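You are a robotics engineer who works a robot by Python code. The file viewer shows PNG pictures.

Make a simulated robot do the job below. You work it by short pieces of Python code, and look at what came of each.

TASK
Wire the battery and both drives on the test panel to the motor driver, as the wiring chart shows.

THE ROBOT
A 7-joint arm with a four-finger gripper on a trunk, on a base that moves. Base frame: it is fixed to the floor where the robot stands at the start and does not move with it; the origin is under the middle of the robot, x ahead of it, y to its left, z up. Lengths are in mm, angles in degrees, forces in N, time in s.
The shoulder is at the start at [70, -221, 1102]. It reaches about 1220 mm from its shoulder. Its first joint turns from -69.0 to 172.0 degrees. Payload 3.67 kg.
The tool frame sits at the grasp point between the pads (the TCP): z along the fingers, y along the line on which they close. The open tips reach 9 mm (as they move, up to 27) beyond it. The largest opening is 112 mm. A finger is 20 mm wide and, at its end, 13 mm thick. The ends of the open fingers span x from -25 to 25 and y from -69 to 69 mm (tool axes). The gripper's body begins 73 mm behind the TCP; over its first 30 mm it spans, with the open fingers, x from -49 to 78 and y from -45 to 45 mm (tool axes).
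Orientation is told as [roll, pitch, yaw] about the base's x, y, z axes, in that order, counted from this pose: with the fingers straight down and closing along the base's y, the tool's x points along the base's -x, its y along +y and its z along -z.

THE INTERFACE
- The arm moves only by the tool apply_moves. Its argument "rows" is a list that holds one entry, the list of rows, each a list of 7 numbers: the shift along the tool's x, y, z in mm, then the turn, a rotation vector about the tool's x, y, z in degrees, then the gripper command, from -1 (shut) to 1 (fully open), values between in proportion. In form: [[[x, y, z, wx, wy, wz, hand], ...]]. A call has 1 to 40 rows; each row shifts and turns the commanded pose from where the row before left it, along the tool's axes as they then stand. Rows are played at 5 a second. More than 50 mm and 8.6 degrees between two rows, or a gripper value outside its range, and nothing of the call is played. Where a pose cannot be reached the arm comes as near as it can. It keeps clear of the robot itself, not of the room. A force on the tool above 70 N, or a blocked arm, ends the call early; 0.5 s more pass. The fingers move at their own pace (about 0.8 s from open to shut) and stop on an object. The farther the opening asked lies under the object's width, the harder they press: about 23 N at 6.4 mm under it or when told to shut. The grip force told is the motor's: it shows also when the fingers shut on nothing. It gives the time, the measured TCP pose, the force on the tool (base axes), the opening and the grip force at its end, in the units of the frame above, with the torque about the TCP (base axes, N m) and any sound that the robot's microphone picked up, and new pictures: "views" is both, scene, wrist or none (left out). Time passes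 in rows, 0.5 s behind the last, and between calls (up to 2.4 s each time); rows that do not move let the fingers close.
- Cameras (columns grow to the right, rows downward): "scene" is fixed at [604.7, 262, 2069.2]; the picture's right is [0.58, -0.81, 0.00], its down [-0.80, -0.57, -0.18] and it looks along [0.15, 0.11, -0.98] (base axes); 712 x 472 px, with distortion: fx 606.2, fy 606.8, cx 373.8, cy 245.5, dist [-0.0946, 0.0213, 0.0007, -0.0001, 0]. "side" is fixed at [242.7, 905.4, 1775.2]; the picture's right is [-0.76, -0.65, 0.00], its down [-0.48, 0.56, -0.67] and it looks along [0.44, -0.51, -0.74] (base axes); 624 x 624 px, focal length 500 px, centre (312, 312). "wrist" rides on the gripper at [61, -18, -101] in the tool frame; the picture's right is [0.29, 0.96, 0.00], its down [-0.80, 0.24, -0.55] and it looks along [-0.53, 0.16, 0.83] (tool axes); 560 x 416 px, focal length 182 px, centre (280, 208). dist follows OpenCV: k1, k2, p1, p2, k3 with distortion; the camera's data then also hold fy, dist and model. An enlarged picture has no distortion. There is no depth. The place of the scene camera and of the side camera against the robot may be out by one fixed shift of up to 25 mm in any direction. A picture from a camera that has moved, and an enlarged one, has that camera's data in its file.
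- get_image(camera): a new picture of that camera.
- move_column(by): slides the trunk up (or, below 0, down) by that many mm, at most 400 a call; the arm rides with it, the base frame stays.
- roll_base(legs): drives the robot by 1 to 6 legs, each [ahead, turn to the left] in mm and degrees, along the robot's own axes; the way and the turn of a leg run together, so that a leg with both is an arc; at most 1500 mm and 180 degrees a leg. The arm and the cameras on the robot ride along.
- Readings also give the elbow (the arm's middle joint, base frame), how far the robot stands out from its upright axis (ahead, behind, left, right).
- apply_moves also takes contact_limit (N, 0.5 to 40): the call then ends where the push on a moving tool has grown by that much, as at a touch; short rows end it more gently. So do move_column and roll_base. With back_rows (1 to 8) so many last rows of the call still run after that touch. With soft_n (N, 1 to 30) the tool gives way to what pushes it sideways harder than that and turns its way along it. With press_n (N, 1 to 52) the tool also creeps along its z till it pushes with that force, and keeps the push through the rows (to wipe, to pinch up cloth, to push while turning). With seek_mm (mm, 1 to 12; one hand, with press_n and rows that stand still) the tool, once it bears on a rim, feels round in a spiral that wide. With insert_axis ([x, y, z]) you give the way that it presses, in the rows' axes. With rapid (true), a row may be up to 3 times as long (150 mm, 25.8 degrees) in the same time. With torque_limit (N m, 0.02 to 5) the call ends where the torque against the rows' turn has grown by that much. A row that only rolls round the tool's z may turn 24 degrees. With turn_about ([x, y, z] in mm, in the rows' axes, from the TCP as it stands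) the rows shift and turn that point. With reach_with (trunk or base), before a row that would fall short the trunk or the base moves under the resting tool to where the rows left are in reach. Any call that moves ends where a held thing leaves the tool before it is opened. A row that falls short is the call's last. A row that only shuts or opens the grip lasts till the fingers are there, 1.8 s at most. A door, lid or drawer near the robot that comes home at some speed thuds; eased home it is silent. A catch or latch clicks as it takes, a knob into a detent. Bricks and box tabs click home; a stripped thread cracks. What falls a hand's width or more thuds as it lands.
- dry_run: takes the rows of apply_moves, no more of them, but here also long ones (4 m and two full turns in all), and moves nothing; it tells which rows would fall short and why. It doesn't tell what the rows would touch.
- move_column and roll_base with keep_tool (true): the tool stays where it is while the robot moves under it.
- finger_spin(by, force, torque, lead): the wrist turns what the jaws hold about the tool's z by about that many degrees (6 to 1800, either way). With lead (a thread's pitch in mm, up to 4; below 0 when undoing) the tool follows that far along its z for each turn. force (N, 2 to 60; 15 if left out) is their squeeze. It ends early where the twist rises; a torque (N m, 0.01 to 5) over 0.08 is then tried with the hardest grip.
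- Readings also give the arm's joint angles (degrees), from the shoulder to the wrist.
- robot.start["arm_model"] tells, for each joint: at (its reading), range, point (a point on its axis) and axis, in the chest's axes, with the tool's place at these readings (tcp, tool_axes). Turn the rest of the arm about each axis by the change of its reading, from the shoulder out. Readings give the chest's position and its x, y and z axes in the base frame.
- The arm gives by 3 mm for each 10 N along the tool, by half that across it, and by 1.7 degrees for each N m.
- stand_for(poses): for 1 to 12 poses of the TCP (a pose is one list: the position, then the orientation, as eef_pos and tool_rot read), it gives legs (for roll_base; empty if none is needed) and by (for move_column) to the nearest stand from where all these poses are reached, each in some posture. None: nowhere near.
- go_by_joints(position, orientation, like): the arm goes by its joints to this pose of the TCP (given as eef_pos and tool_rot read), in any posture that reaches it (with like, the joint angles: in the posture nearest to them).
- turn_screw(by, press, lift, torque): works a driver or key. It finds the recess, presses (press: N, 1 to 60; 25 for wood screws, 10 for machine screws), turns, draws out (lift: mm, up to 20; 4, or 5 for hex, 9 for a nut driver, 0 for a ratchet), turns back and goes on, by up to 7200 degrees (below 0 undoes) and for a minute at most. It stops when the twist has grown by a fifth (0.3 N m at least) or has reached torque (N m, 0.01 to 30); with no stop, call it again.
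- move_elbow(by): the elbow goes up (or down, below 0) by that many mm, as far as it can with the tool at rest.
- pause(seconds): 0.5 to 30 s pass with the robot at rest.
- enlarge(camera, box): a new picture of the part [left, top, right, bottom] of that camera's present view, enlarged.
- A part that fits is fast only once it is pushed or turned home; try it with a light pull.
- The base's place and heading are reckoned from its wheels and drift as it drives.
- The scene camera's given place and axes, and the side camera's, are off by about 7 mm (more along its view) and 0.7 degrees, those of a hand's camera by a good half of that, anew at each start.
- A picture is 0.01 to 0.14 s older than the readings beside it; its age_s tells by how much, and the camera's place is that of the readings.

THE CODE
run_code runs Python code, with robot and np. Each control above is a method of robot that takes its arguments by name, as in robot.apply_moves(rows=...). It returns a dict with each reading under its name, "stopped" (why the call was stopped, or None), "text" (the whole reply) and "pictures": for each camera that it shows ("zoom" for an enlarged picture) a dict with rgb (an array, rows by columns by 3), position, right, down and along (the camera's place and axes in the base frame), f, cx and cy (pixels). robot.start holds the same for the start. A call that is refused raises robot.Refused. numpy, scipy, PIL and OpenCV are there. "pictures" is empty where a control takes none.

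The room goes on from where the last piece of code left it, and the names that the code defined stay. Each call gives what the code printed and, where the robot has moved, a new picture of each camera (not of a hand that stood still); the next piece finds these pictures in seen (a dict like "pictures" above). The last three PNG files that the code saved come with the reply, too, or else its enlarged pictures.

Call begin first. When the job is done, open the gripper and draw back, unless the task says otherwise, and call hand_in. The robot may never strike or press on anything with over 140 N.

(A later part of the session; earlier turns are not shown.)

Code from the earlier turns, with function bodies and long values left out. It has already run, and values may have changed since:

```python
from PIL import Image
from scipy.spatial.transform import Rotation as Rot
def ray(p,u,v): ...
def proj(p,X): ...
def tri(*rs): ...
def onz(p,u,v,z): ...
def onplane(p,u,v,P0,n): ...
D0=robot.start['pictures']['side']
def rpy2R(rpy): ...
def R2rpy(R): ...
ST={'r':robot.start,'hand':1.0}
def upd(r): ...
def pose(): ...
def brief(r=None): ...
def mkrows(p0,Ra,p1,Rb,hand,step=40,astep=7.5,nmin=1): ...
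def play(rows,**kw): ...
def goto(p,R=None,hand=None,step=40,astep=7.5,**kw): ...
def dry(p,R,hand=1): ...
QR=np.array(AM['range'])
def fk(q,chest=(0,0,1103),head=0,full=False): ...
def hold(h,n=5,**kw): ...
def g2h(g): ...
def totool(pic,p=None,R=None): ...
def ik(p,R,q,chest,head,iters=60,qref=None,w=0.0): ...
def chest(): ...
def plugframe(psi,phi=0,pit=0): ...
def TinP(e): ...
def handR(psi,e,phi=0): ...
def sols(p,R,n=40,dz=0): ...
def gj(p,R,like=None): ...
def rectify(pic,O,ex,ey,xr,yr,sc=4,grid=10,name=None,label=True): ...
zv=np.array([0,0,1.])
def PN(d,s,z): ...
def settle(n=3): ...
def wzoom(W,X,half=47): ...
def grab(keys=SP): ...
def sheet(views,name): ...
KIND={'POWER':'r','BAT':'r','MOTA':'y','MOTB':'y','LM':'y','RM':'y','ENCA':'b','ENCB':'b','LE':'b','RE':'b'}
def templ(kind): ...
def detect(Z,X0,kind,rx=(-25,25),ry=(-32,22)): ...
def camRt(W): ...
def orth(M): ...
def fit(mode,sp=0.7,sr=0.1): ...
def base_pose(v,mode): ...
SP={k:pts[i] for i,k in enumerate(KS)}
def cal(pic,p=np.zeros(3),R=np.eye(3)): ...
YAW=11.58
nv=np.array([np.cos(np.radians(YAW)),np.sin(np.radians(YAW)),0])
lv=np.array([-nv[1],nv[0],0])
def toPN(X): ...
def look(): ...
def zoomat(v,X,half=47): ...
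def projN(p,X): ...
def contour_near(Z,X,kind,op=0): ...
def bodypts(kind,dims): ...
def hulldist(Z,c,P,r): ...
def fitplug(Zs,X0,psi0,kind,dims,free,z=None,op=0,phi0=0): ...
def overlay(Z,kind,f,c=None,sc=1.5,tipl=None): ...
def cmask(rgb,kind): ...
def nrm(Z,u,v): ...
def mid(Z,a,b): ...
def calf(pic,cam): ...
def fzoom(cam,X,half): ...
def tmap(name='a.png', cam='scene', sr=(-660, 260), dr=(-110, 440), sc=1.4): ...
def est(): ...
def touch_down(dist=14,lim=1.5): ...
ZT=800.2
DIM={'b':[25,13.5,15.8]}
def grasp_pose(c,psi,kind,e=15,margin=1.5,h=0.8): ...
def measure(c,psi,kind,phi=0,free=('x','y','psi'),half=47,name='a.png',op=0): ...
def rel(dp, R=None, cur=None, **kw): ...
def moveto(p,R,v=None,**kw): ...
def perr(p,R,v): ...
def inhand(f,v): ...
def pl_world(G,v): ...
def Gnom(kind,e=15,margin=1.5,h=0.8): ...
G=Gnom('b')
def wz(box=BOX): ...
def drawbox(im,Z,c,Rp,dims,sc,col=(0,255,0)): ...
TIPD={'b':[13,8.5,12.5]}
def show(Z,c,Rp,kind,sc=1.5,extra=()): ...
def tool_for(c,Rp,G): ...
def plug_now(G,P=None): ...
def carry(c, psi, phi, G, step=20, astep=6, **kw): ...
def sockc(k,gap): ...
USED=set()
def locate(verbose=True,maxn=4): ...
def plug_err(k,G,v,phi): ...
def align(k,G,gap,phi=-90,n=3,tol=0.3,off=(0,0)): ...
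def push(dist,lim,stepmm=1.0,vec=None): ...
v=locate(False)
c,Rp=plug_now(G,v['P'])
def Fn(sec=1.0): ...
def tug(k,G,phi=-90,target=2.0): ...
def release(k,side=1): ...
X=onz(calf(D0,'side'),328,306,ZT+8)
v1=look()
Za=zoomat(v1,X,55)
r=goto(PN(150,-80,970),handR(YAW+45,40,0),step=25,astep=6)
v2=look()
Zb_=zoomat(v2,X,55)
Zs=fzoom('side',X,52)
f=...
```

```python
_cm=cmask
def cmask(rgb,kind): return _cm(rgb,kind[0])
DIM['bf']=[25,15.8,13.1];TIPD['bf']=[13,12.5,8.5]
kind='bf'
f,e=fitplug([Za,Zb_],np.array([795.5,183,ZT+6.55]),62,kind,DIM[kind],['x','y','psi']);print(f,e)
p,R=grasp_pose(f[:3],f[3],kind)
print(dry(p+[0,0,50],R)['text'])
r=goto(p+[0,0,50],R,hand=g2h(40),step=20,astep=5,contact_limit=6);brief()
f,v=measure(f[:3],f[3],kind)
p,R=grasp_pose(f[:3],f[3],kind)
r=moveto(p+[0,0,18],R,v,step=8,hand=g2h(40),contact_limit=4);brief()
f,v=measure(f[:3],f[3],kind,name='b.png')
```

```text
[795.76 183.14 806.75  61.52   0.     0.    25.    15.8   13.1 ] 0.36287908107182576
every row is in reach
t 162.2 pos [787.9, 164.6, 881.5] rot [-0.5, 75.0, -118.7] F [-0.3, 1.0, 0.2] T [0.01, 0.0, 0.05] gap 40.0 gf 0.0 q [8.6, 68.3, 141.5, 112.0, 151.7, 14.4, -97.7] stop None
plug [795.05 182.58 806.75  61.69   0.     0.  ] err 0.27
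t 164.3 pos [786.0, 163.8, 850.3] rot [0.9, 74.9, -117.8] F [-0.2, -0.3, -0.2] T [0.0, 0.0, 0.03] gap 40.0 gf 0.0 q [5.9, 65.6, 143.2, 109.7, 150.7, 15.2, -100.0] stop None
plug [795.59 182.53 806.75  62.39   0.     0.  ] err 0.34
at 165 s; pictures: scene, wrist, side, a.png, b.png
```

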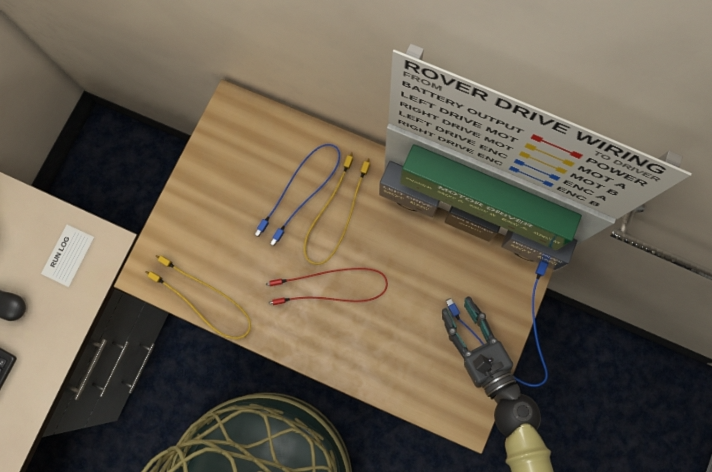

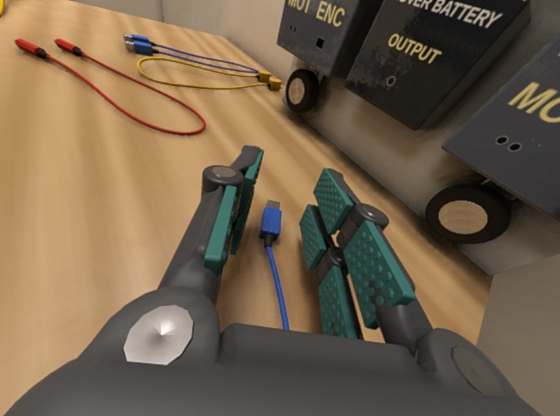

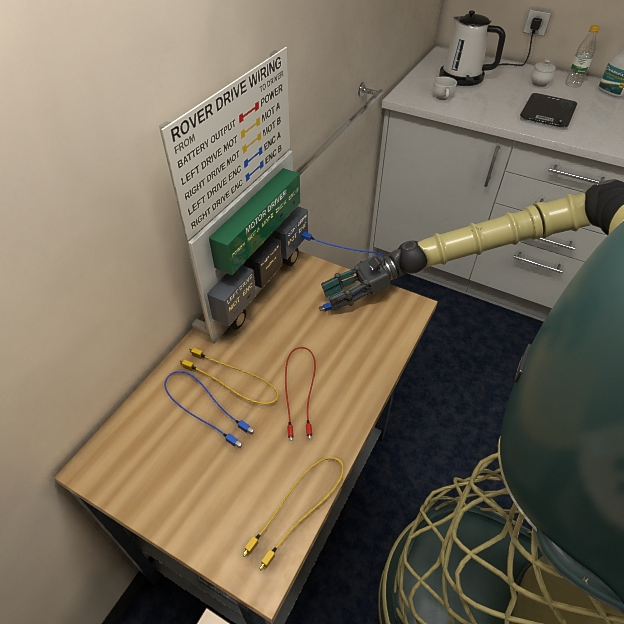

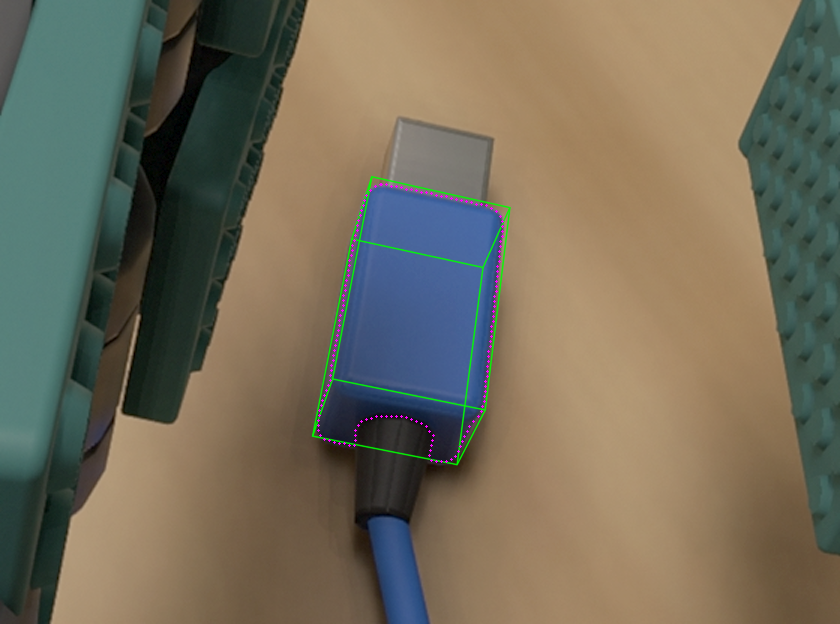

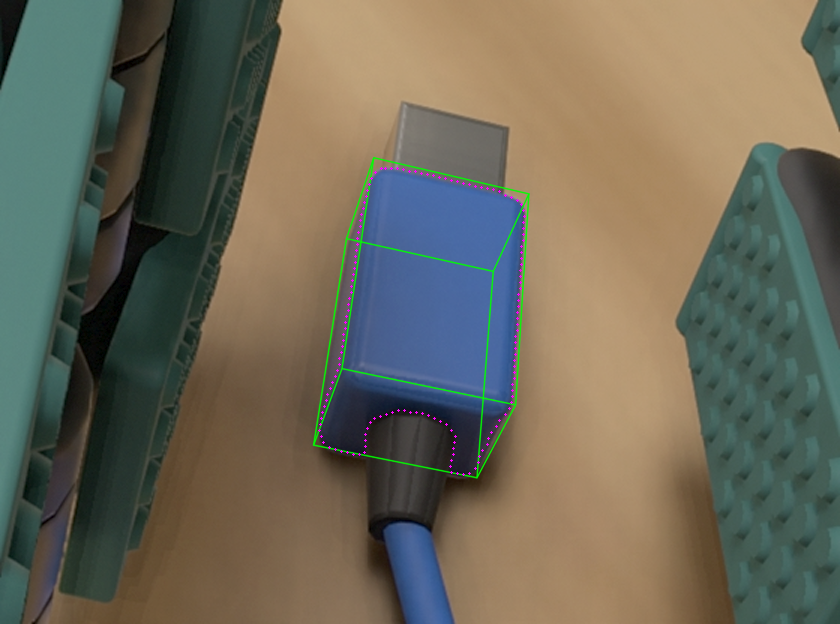

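```python
print(ST['r']['elbow'])
r=upd(robot.move_elbow(by=200));brief();print(r['elbow'])
DIM['bf']=[25,15.5,12.8];DIM['b']=[25,12.8,15.5]
f[2]=ZT+6.4
f,v=measure(f[:3],f[3],kind)
def descend(f,v,kind,e=15,g=28,margin=1.5,op=0):
    p,R=grasp_pose(f[:3],f[3],kind,e,margin)
    r=moveto(p+[0,0,4],R,v,step=6,hand=g2h(g),contact_limit=4)
    f,v=measure(f[:3],f[3],kind,op=op)
    for i in range(3):
        p,R=grasp_pose(f[:3],f[3],kind,e,margin);dp,dr=perr(p,R,v);print('  err',dp,dr,ST['r']['wrist_force'])
        if i>0 and np.abs(dp).max()<0.7 and np.abs(dr).max()<1.5: break
        k=1.0 if i==0 else 0.6
        r=rel(dp*k,Rot.from_rotvec(np.radians(dr*0.7)).as_matrix()@v['P'][1],cur=v['P'],step=1.5,nmin=2,contact_limit=3)
        f,v=measure(f[:3],f[3],kind,op=op)
    p,R=grasp_pose(f[:3],f[3],kind,e,margin);print('  final err',*perr(p,R,v))
    return f,v
f,v=descend(f,v,kind,g=30)
```

```text
[346.7, -328.8, 1072.6]
t 165.6 pos [785.8, 163.8, 850.2] rot [0.8, 74.8, -117.9] F [-0.1, 0.8, 0.5] T [-0.02, 0.04, -0.03] gap 40.0 gf 0.1 q [9.7, 67.5, 137.9, 109.8, 161.2, 14.1, -109.0] stop None
[354.4, -328.4, 1085.8]
plug [796.67 182.99 806.6   62.02   0.     0.  ] err 0.17
plug [796.  183.5 806.6  62.2   0.    0. ] err 0.25
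  err [ 0.36 -0.3  -4.53] [0.17 0.11 0.32] [0.3, 0.3, -0.3]
plug [795.87 182.46 806.6   62.06   0.     0.  ] err 0.26
  err [0.22 0.   0.13] [-0.07 -0.09 -0.03] [0.0, 0.4, -0.3]
  final err [0.22 0.   0.13] [-0.07 -0.09 -0.03]
at 170 s; pictures: scene, wrist, side, a.png
```

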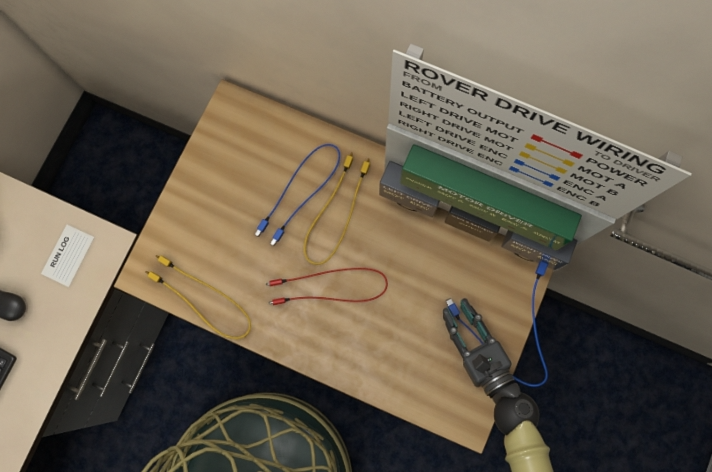

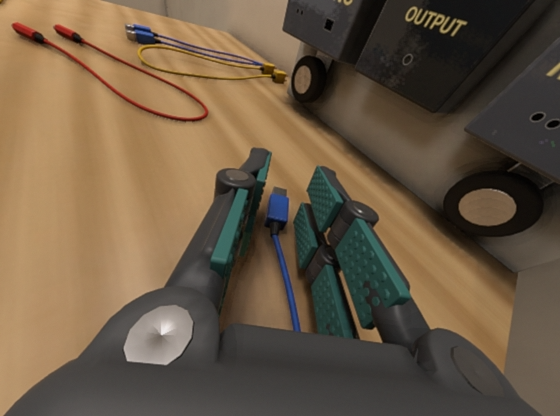

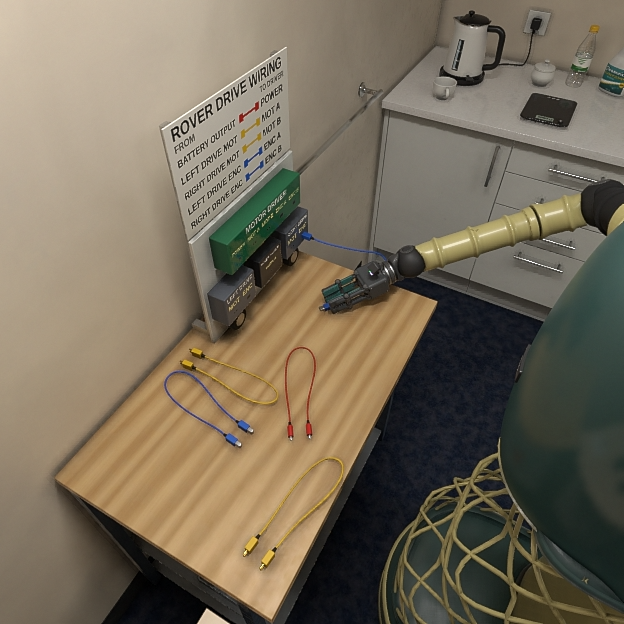

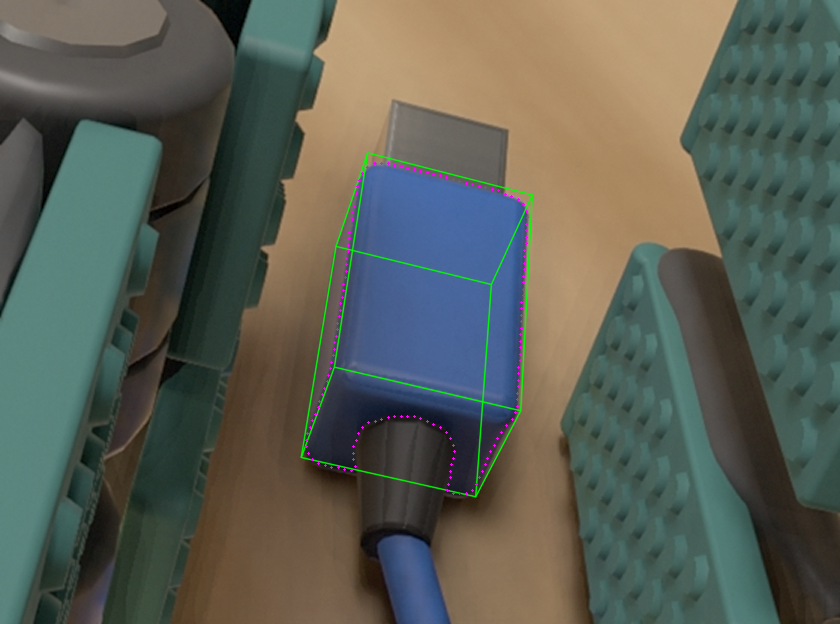

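```python
def grip(f,v,kind):
    G=inhand(f,v);c=G[0].copy();c[1]=0
    a=G[1][:,0].copy();a[1]=0;a/=np.linalg.norm(a);b=np.array([0,-1.,0]);G=(c,np.array([a,b,np.cross(a,b)]).T)
    hold(g2h(DIM[kind][1]+4),2);hold(-1,4);brief();return G
G=grip(f,v,kind);print(G)
r=rel([0,0,40],step=8);brief()
Image.fromarray(show(wz(),*G,kind,1.5)).save('a.png')
KD=dict(KIND)
def sockc(k,gap): return SP[k]-nv*(gap+12.5)
def rows_for(wps,G,step=20,astep=6):
    pa,Rta=pose();c0,Ra=plug_now(G);rows=[]
    for c,psi,phi in wps:
        Rb=plugframe(psi,phi);c=np.array(c,float)
        rv=Rot.from_matrix(Ra.T@Rb).as_rotvec();n=int(max(1,np.ceil(np.linalg.norm(c-c0)/step),np.ceil(np.degrees(np.linalg.norm(rv))/astep)))
        for i in range(1,n+1):
            pb,Rtb=tool_for(c0+(c-c0)*i/n,Ra@Rot.from_rotvec(rv*i/n).as_matrix(),G)
            rows+=mkrows(pa,Rta,pb,Rtb,ST['hand'],49,8.5);pa,Rta=pb,Rtb
        c0,Ra=c,Rb
    return rows
wps=[(PN(130,-60,930),45,0),(PN(100,-100,1030),YAW,0),(sockc('ENCB',43),YAW,0)]
rows=rows_for(wps,G);print(len(rows),robot.dry_run(rows=[rows])['text'])
for P in (pose(),tool_for(sockc('ENCB',43),plugframe(YAW,0),G)):
    print()
    for m,q,el in sorted(sols(*P,40),key=lambda t:t[2][2])[::2]: print('  ',round(m),q.round(),el.round())
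```

```text
t 172.0 pos [785.6, 163.4, 832.4] rot [-0.9, 75.2, -118.7] F [0.5, -0.6, 0.5] T [0.0, 0.0, 0.0] gap 15.9 gf 23.4 q [8.1, 65.5, 139.4, 107.8, 158.2, 16.4, -107.7] stop None
(array([-18.94,   0.  ,  26.79]), array([[ 0.26,  0.  ,  0.97],
       [ 0.  , -1.  ,  0.  ],
       [ 0.97,  0.  , -0.26]]))
t 173.4 pos [785.3, 164.1, 872.3] rot [-0.9, 75.1, -118.7] F [0.3, -0.4, 0.5] T [-0.03, 0.01, -0.02] gap 15.9 gf 22.2 q [10.0, 68.8, 138.8, 111.5, 157.9, 14.4, -104.0] stop None
14 every row is in reach

   0 [   4.   -5. -147.  111.   68.   92.  -68.] [265. 159. 784.]
   0 [  22.  -23. -123.  111. -132. -115.   98.] [369. 329. 852.]
   0 [  12.   70.  136.  111.  164.   14. -110.] [ 364. -337. 1106.]
   33 [ 32.  74. 111. 111.  21. -15.  37.] [ 403. -341. 1158.]
   33 [ 65.  74.  73. 111.  52. -20.  12.] [ 450. -332. 1216.]
   33 [ 88.  70.  45. 111.  67. -28.   1.] [ 495. -311. 1267.]
   1 [  97.   -3.  -31.  111.  -55.  108. -171.] [ 712.  233. 1335.]
   26 [105.  14. -17. 111. 110. -89.  -1.] [ 714.   79. 1398.]

   0 [  20.  -21. -147.  129.   17.   74.  -41.] [363. 323. 847.]
   0 [  21.  -23. -145.  129.   17.   74.  -43.] [368. 339. 857.]
   15 [ 76.  76.  82. 129.  -8.  54.  97.] [ 455. -335. 1255.]
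   0 [ -66.  111. -142.  129.  -13.   56.  114.] [ 497. -308. 1359.]
   0 [ 117.  -23.  -35.  129.   -8.   84. -139.] [ 609.  387. 1491.]
   0 [ 117.  -23.  -35.  129.   -8.   83. -139.] [ 609.  385. 1493.]
   4 [ 129.    2.  -17.  129.  -15.   77. -168.] [ 629.  177. 1597.]
   0 [ 130.    5.  -15.  129.  -16.   76. -172.] [ 628.  144. 1602.]
at 173 s; pictures: scene, wrist, side, a.png
```

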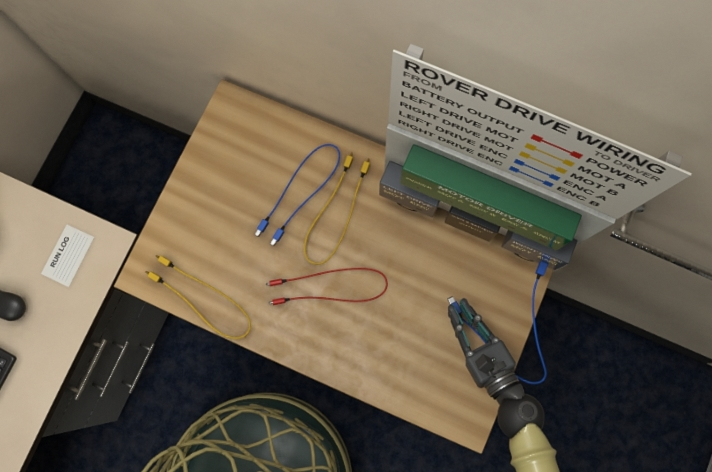

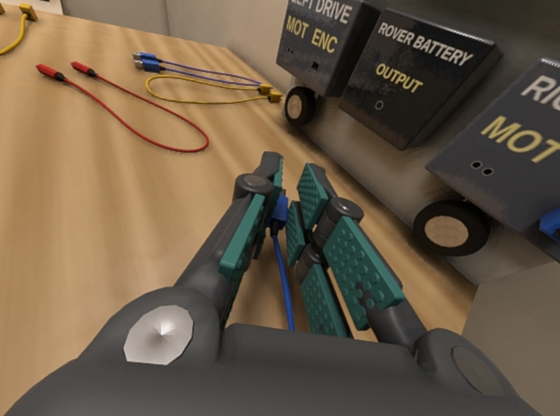

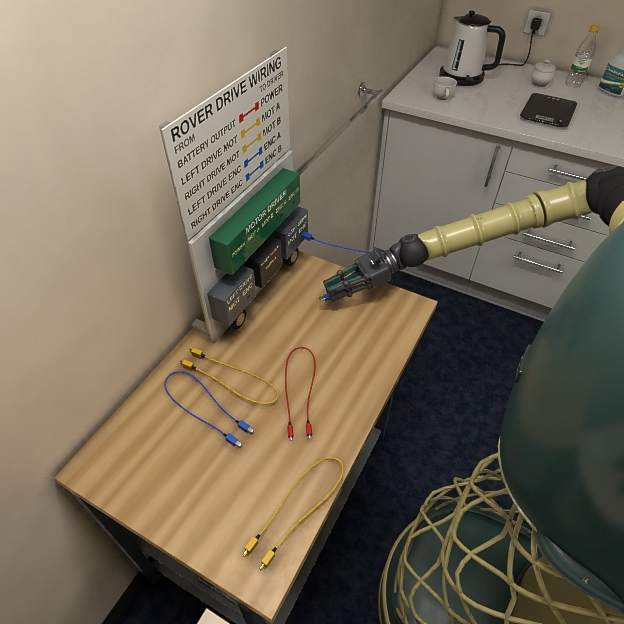

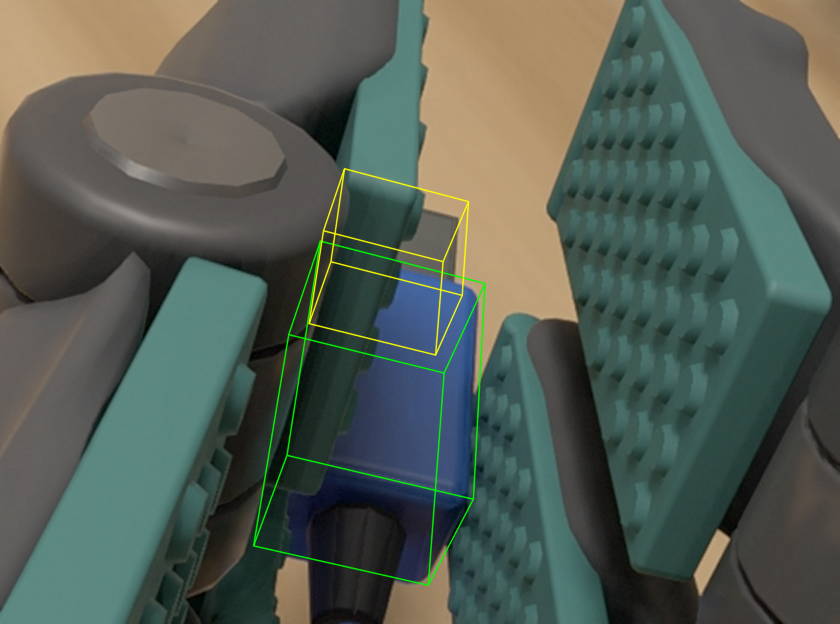

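```python
r=play(rows_for(wps[:1],G,12,4),contact_limit=8);brief();print(r['elbow'])
if not r['stopped']:
    r=play(rows_for(wps[1:2],G,12,4),contact_limit=8);brief();print(r['elbow'])
Image.fromarray(show(wz(),*G,kind,1.5)).save('a.png')
```

```text
t 177.4 pos [799.0, 154.9, 956.6] rot [-0.7, 75.1, -135.4] F [0.3, -0.6, 0.0] T [-0.02, 0.04, -0.04] gap 15.9 gf 22.7 q [13.6, 75.2, 136.8, 122.9, 151.1, -9.5, -87.1] stop None
[359.8, -355.8, 1157.7]
t 182.7 pos [828.7, 130.6, 1054.9] rot [0.8, 74.9, -167.6] F [0.1, -0.2, -0.5] T [-0.01, 0.01, -0.05] gap 15.9 gf 23.0 q [96.4, 72.4, 51.9, 133.0, 162.5, -60.7, -70.6] stop None
[479.8, -319.5, 1321.7]
at 183 s; pictures: scene, wrist, side, a.png
```

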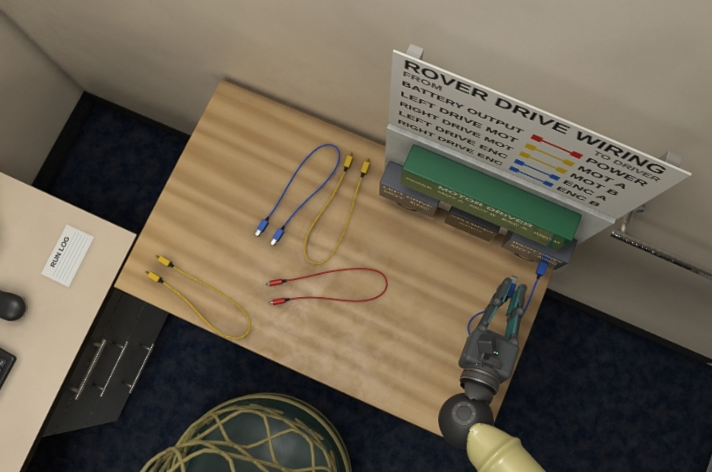

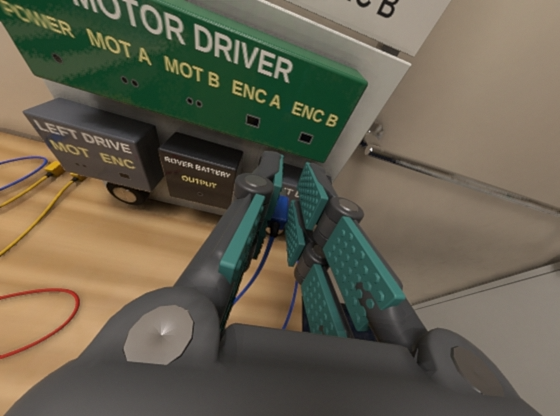

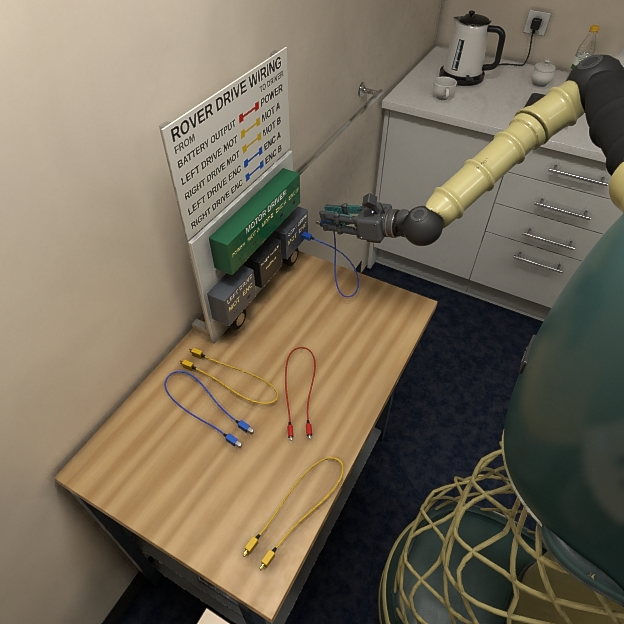

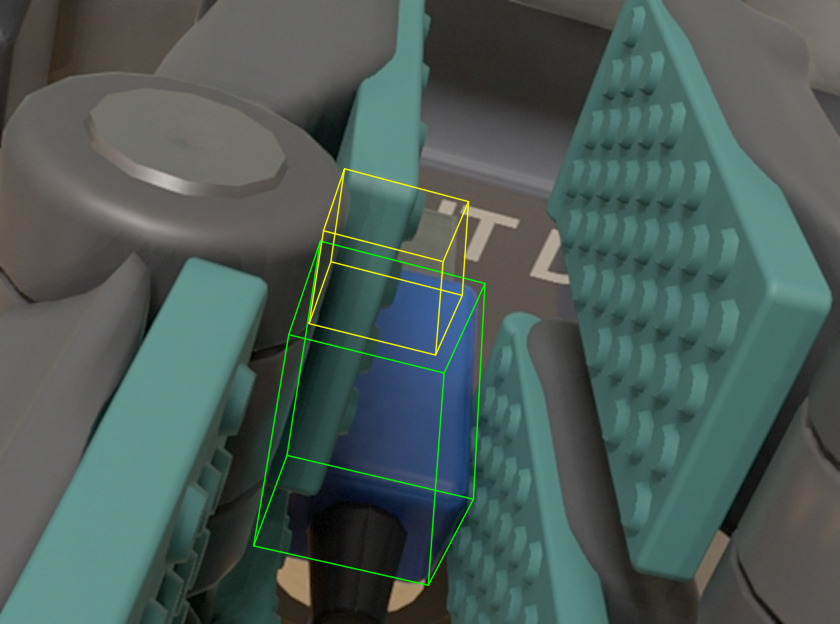

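```python
Pf=tool_for(sockc('ENCB',0),plugframe(YAW,0),G)
print(dry(*Pf,-1)['text'])
QR0=QR.copy()
def swivel(p,R,q,dz=0,n=14,stp=6):
    # walk along the self-motion, without joint limits
    global QR
    ch,hd=chest();ch=ch+[0,0,dz];QR=np.array([[-999,999.]]*7);out=[]
    q,e=ik(p,R,q,ch,hd)
    for sg in(-1,1):
        qq=q.copy();prev=None
        for i in range(n):
            pp,RR,pts,axs=fk(qq,ch,hd,True);J=np.vstack([np.cross(axs,pp-pts).T,300*axs.T]);nl=np.linalg.svd(J)[2][-1]
            if prev is None: nl=nl*sg
            elif nl@prev<0: nl=-nl
            prev=nl;qq,e=ik(p,R,qq+nl*stp*2,ch,hd);out.append((sg*(i+1),qq.copy(),fk(qq,ch,hd,True)[2][3]))
    QR=QR0.copy();return sorted(out,key=lambda t:t[0])
for dz in(-200,-100,0,90):
    print(dz)
    for i,q,el in swivel(*Pf,ST['r']['joint angles'],dz)[::4]: print('  ',q.round(),el.round())
```

```text
every row is in reach
-200
   [  28.   44.  172.  128.  203.  -71. -148.] [ 480. -189.  807.]
   [  43.   66.  145.  128.  203.  -61. -122.] [ 471. -303.  976.]
   [  72.   74.  111.  128.  201.  -56. -108.] [ 468. -327. 1080.]
   [103.  74.  76. 128. 198. -53. -97.] [ 468. -329. 1153.]
   [138.  66.  34. 128. 192. -49. -78.] [ 468. -302. 1276.]
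   [152.  46.  10. 128. 181. -46. -48.] [ 474. -205. 1428.]
   [154.  22.  -5. 128. 167. -49. -12.] [ 485.  -25. 1538.]
-100
   [  18.   46.  169.  127.  195.  -60. -142.] [ 421. -214.  887.]
   [  34.   66.  142.  127.  191.  -55. -115.] [ 445. -308. 1050.]
   [ 63.  73. 108. 127. 187. -53. -99.] [ 463. -326. 1150.]
   [ 94.  73.  73. 127. 183. -52. -87.] [ 477. -324. 1225.]
   [128.  63.  32. 127. 177. -52. -66.] [ 504. -286. 1353.]
   [141.  42.   8. 127. 169. -55. -35.] [ 541. -162. 1503.]
   [140.  14.  -9. 127. 164. -62.  -1.] [ 572.   59. 1588.]
0
   [  10.   46.  166.  123.  187.  -50. -137.] [ 375. -220.  967.]
   [  27.   64.  140.  123.  178.  -49. -108.] [ 426. -302. 1114.]
   [ 54.  71. 106. 123. 173. -50. -91.] [ 464. -318. 1214.]
   [ 84.  71.  71. 123. 169. -52. -77.] [ 495. -311. 1292.]
   [117.  59.  30. 123. 165. -56. -54.] [ 550. -256. 1425.]
   [128.  35.   5. 123. 162. -64. -25.] [ 613. -101. 1560.]
   [126.   6. -13. 123. 165. -73.   7.] [ 645.  142. 1601.]
90
   [   6.   44.  164.  118.  178.  -42. -132.] [ 343. -212. 1036.]
   [  21.   61.  138.  118.  167.  -45. -102.] [ 412. -289. 1166.]
   [ 48.  68. 104. 118. 161. -49. -83.] [ 467. -305. 1266.]
   [ 77.  67.  70. 118. 159. -53. -69.] [ 514. -294. 1348.]
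   [108.  54.  28. 118. 157. -61. -45.] [ 595. -218. 1482.]
   [117.  29.   4. 118. 161. -72. -16.] [ 668.  -39. 1590.]
   [114.   0. -16. 118. 170. -80.  14.] [ 686.  205. 1593.]
at 183 s; pictures: scene, wrist, side
```

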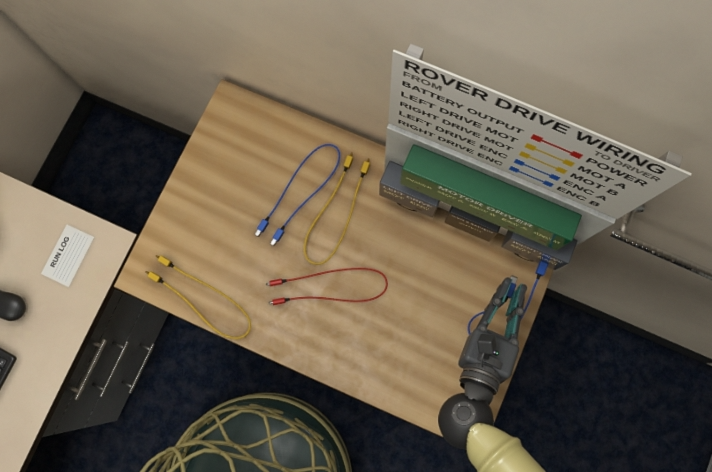

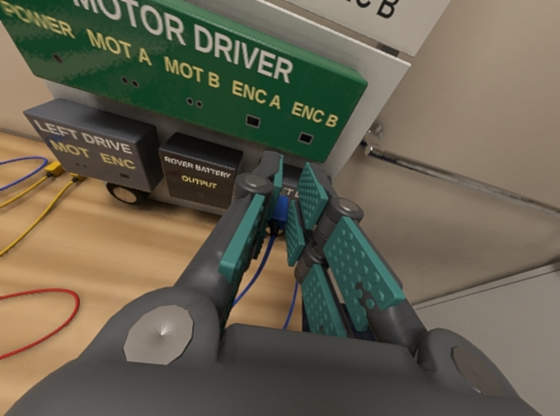

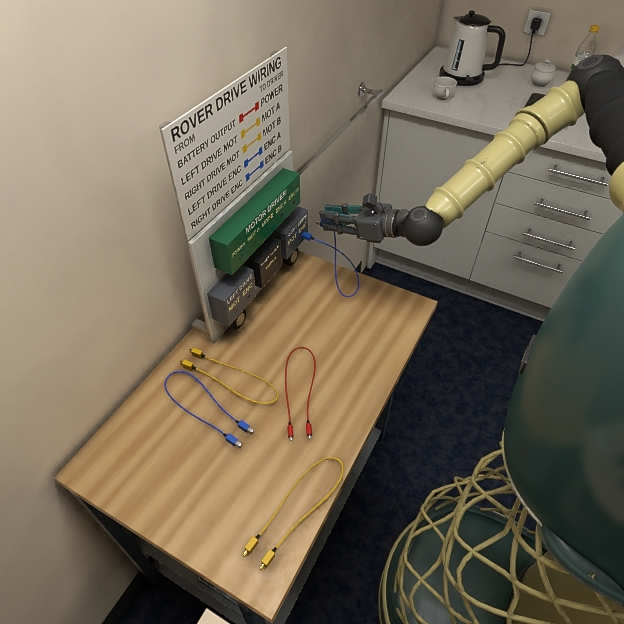

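```python
r=upd(robot.move_column(by=85,keep_tool=True));brief();print(r['elbow'],r['trunk travel left (down, up)'])
r=play(rows_for([(sockc('ENCB',35),YAW,0)],G,12,4),contact_limit=8);brief();print(r['elbow'])
def align(k,G,gap,phi=-90,n=3,tol=0.45,off=(0,0)):
    for i in range(n+1):
        v=locate(False);e,ang=plug_err(k,G,v,phi)
        if i==n or (np.hypot(e[1]-off[0],e[2]-off[1])<tol and abs(e[0]+TIPD[KIND[k]][0]-gap)<1.5 and np.linalg.norm(ang)<0.8): break
        p,R=tool_for(sockc(k,gap)+lv*off[0]+zv*off[1],plugframe(YAW,phi),G)
        dp,dr=perr(p,R,v);kk=1.0 if np.linalg.norm(dp)>3 else 0.6
        rel(dp*kk,Rot.from_rotvec(np.radians(dr*kk)).as_matrix()@v['P'][1],cur=v['P'],step=8,astep=2,nmin=2,contact_limit=5)
    return v
def views(k,G,v,kind):
    c,Rp=plug_now(G,v['P'])
    Image.fromarray(show(cal(wz(),*v['P']),c,Rp,kind,1.5,[SP[k]])).save('a.png')
    Image.fromarray(show(fzoom('scene',c,60),c,Rp,kind,1.3,[SP[k]])).save('b.png')
    Image.fromarray(show(fzoom('side',c,52),c,Rp,kind,1.3,[SP[k]])).save('c.png')
v=align('ENCB',G,17,0);brief()
views('ENCB',G,v,kind)
```

```text
t 185.4 pos [828.9, 130.6, 1054.7] rot [0.9, 75.1, -167.5] F [-0.1, -0.2, -0.1] T [-0.02, 0.03, 0.02] gap 15.9 gf 23.1 q [89.7, 68.6, 50.4, 128.4, 154.6, -62.8, -63.7] stop None
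[506.5, -302.4, 1367.5] [-840.0, 0.0]
t 188.3 pos [885.3, 121.9, 1069.7] rot [0.8, 75.0, -167.7] F [0.0, -0.1, 0.1] T [0.03, -0.02, 0.03] gap 15.9 gf 23.1 q [93.1, 67.4, 50.9, 122.9, 157.9, -57.0, -63.3] stop None
[514.0, -297.0, 1378.4]
  tip(d,s,z) [22.55 -0.3  -1.71] front [35.55 -0.3  -1.71] ang(n,l,z) [-0.22  0.    0.01] F(n,l,z) [-0.02 -0.1  -0.1 ]
  tip(d,s,z) [ 4.29 -0.    0.04] front [17.29  0.06  0.06] ang(n,l,z) [ 0.24  0.09 -0.25] F(n,l,z) [-0.24 -0.16 -0.8 ]
t 190.6 pos [901.5, 125.2, 1071.4] rot [-0.8, 74.9, -169.5] F [-0.2, -0.2, -0.8] T [0.0, 0.02, -0.01] gap 15.9 gf 23.2 q [92.4, 66.2, 52.6, 120.9, 159.3, -56.1, -63.2] stop None
at 191 s; pictures: scene, wrist, side, a.png, b.png, c.png
```

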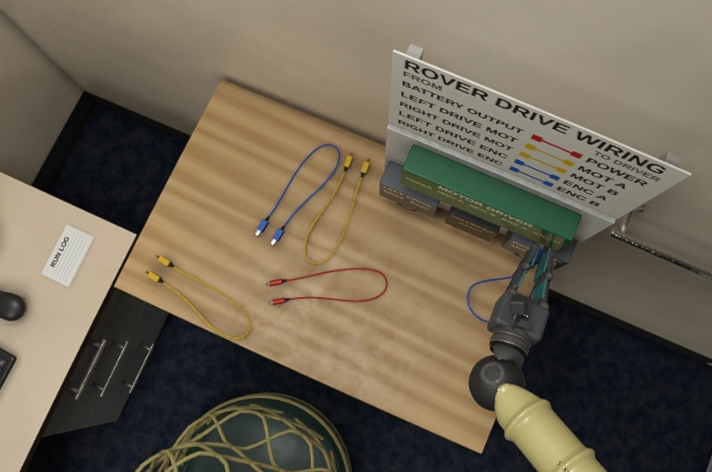

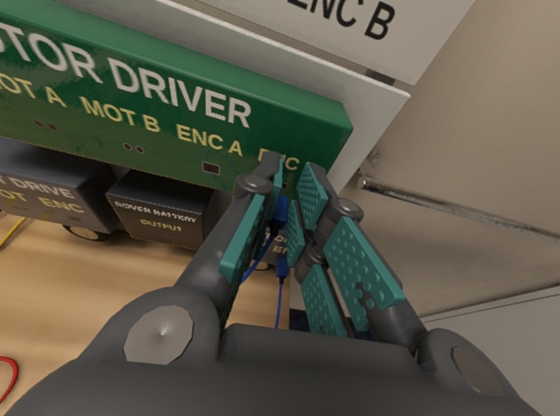

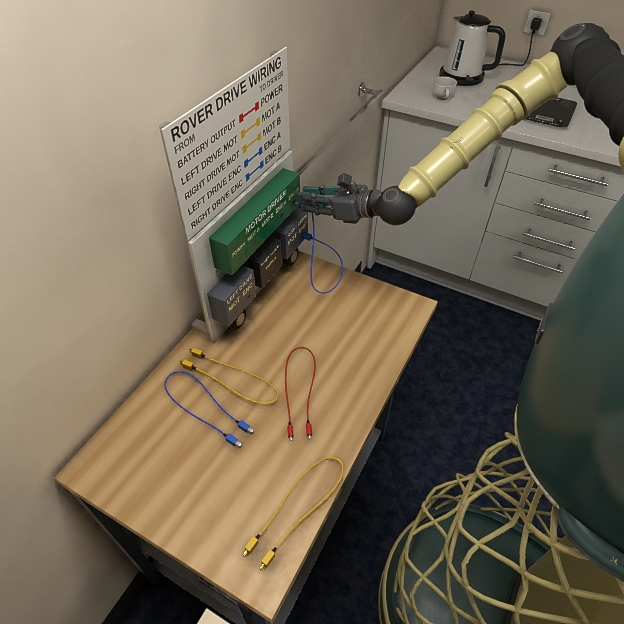

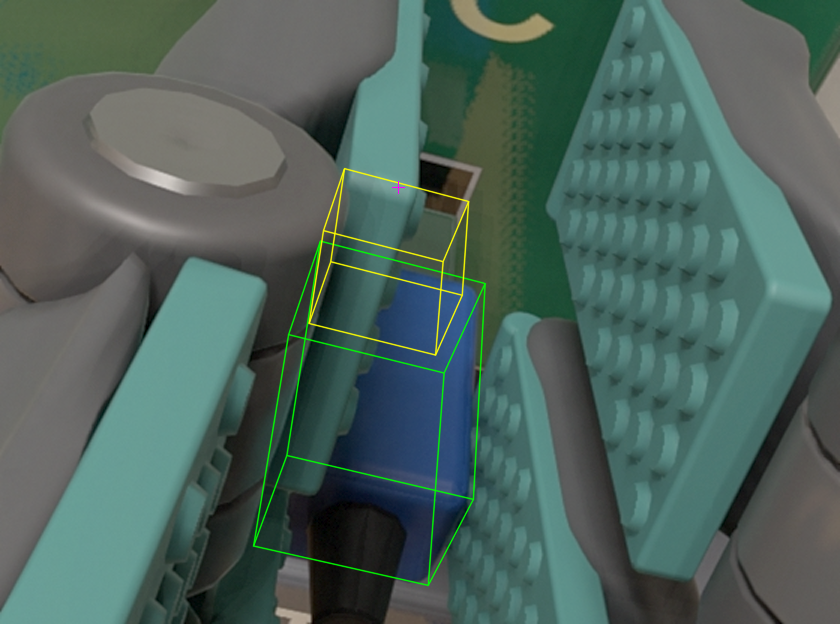

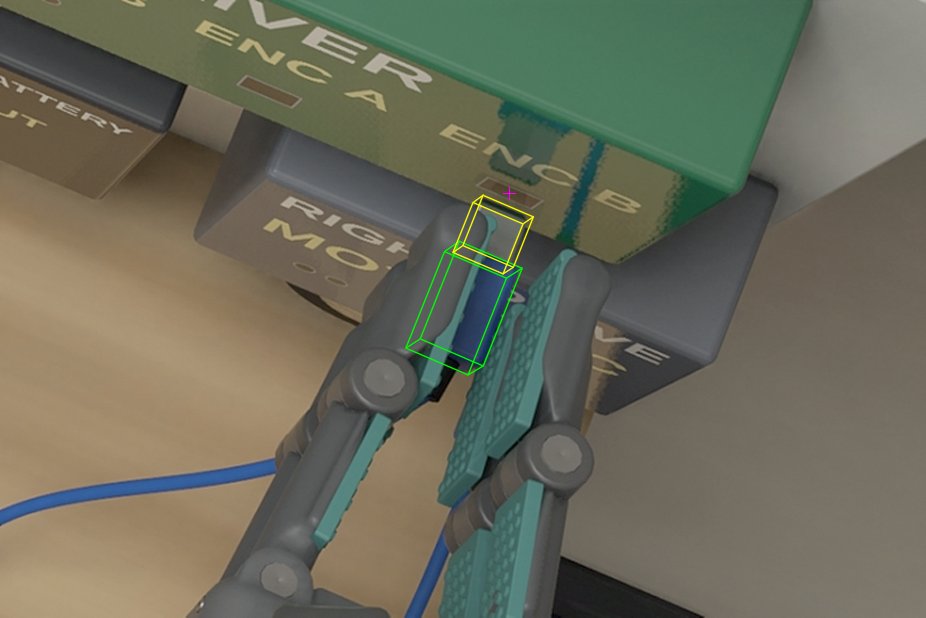

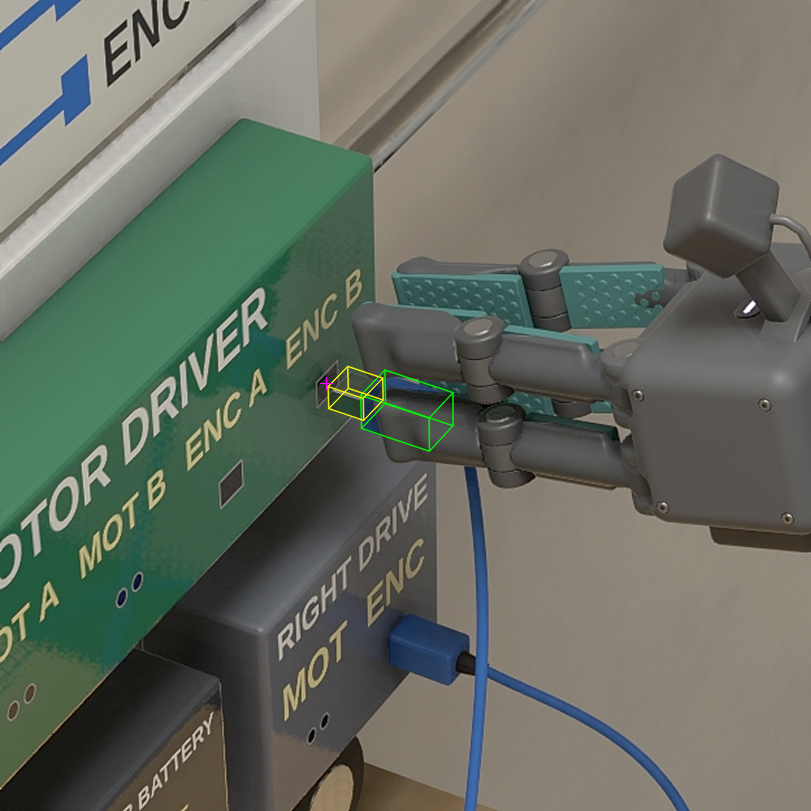

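```python
def insert(k,G,phi):
    tl=TIPD[KIND[k]][0]
    v=locate(False);e,_=plug_err(k,G,v,phi)
    r=push(e[0]+6,6);v=locate(False);e,_=plug_err(k,G,v,phi)
    if e[0]>-3: print('NOT IN');return False,v
    r=push(e[0]+tl+5,12);v=locate(False);e,_=plug_err(k,G,v,phi)
    return 'snap' in r['text'],v
ok,v=insert('ENCB',G,0);print(ok);brief()
views('ENCB',G,v,kind)
```

```text
tip(d,s,z) [4.34 0.09 0.05] front [17.34  0.15  0.07] ang(n,l,z) [ 0.24  0.09 -0.25] F(n,l,z) [ 0.55  0.19 -1.  ]
  F [-4.62 -2.63  2.1 ] T [-0.04  0.06 -0.01] []
  tip(d,s,z) [-3.67 -0.21  0.36] front [ 9.33 -0.15  0.39] ang(n,l,z) [ 0.21  0.1  -0.26] F(n,l,z) [-2.75 -0.97  1.6 ]
  F [-13.93  -1.74   2.6 ] T [-0.03  0.23 -0.04] ['heard: snap']
  tip(d,s,z) [-13.07  -0.22   0.37] front [-0.07 -0.17  0.51] ang(n,l,z) [ 0.24  0.62 -0.22] F(n,l,z) [-13.87  -1.44   1.1 ]
True
t 197.9 pos [919.2, 128.6, 1071.7] rot [-0.8, 74.4, -169.4] F [-13.3, -4.2, 1.1] T [-0.07, 0.21, -0.05] gap 15.9 gf 23.0 q [93.1, 64.7, 52.5, 118.7, 160.9, -54.8, -63.0] stop None
at 198 s; pictures: scene, wrist, side, a.png, b.png, c.png
```

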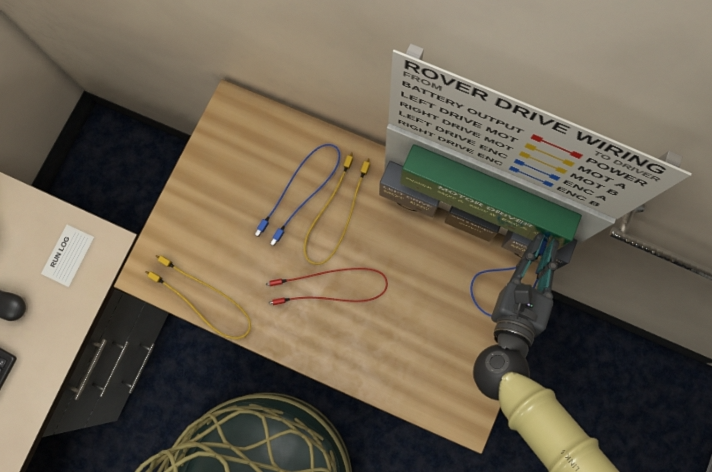

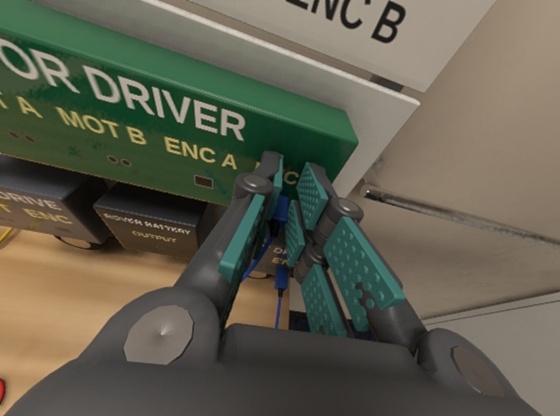

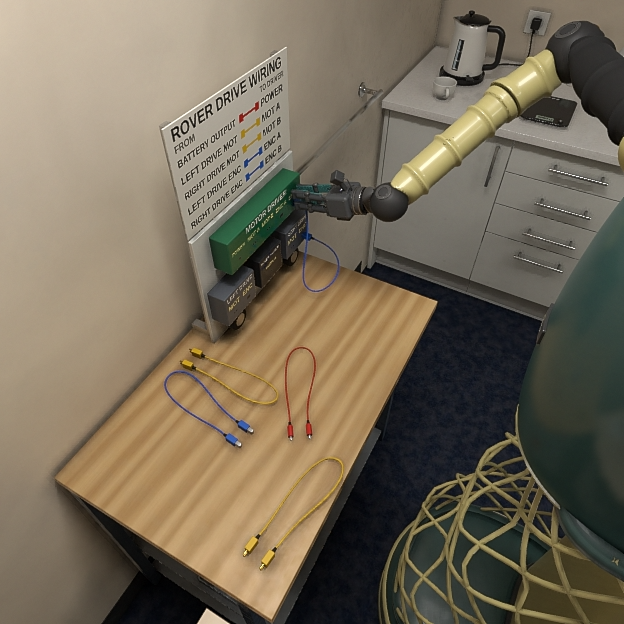

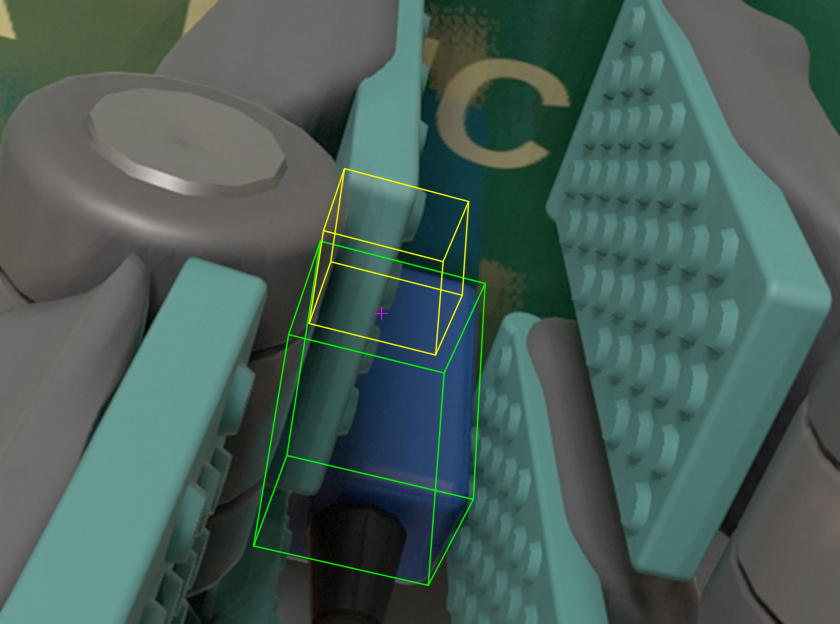

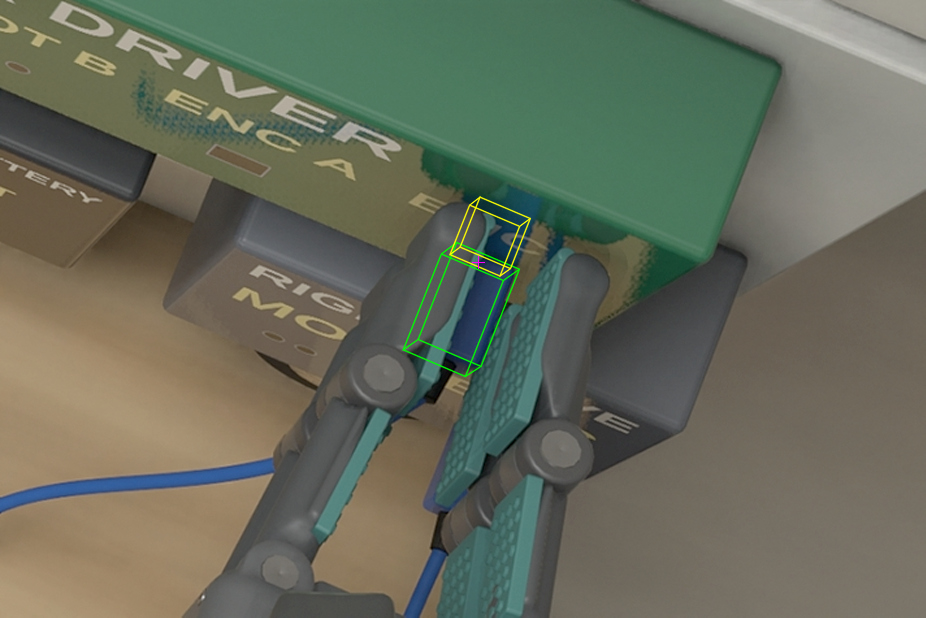

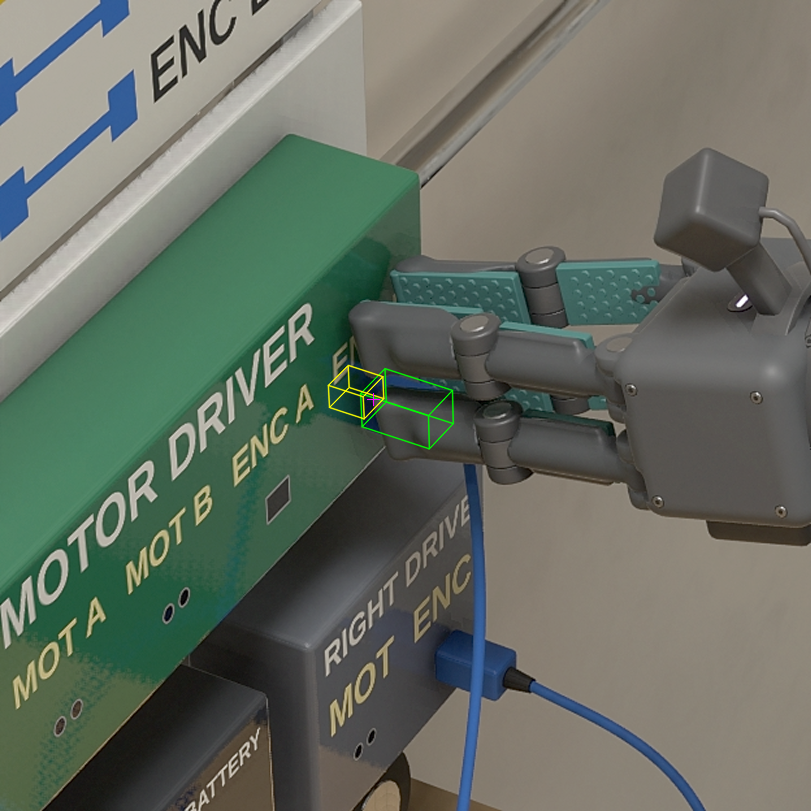

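```python
def tug(k,G,phi=-90,target=2.0):
    F=Fn();print('  F0',F)
    for i in range(6):
        if F[0]>target: break
        rel(-nv*float(np.clip((target+0.5-F[0])*0.22,0.4,3.0)),nmin=2);F=Fn();print('  F',F)
    v=locate(False);e,_=plug_err(k,G,v,phi)
    rel(nv*0.3*max(F[0],0),nmin=1);return e
def release(k,phi,g=30):
    hold(g2h(g),3);USED.add(k)
    up=plugframe(YAW,phi)[:,2]
    rel(-nv*12,step=6,contact_limit=6)
    rel(-nv*25+up*20,step=10,contact_limit=6)
tug('ENCB',G,0);release('ENCB',0)
rel(-nv*70+zv*50,step=15,contact_limit=8);brief()
r=goto(PN(200,-300,1120),step=30);brief()
tmap('a.png')
Image.fromarray(fzoom('side',PN(60,-100,930),85)['rgb']).save('b.png')
Zs=fzoom('scene',SP['ENCB']-nv*15,60);Image.fromarray(show(Zs,sockc('ENCB',0),plugframe(YAW,-90),'b',1.2)).save('c.png')
```

```text
F0 [-14.95  -0.71   2.4 ]
  F [-8.21 -1.69  0.9 ]
  F [-4.82  0.89  2.  ]
  F [-1.87 -1.66  2.6 ]
  F [ 0.82 -0.98  2.4 ]
  F [ 1.21 -1.06  1.9 ]
  F [3.37 0.02 2.  ]
  tip(d,s,z) [-12.95  -0.21   0.56] front [ 0.05 -0.17  0.52] ang(n,l,z) [ 0.21 -0.17 -0.18] F(n,l,z) [2.83 0.34 2.1 ]
t 216.8 pos [815.5, 108.4, 1137.4] rot [-1.0, 75.0, -169.6] F [-0.7, -0.7, -0.2] T [-0.01, 0.0, -0.02] gap 30.1 gf 0.1 q [99.1, 76.7, 50.3, 135.1, 162.6, -58.6, -71.8] stop None
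t 218.6 pos [794.3, -80.8, 1122.4] rot [-1.0, 75.0, -169.5] F [0.0, -0.1, 0.2] T [0.03, 0.05, 0.0] gap 30.1 gf 0.1 q [102.2, 102.0, 50.2, 128.9, 155.4, -29.9, -76.1] stop None
at 219 s; pictures: scene, wrist, side, a.png, b.png, c.png
```

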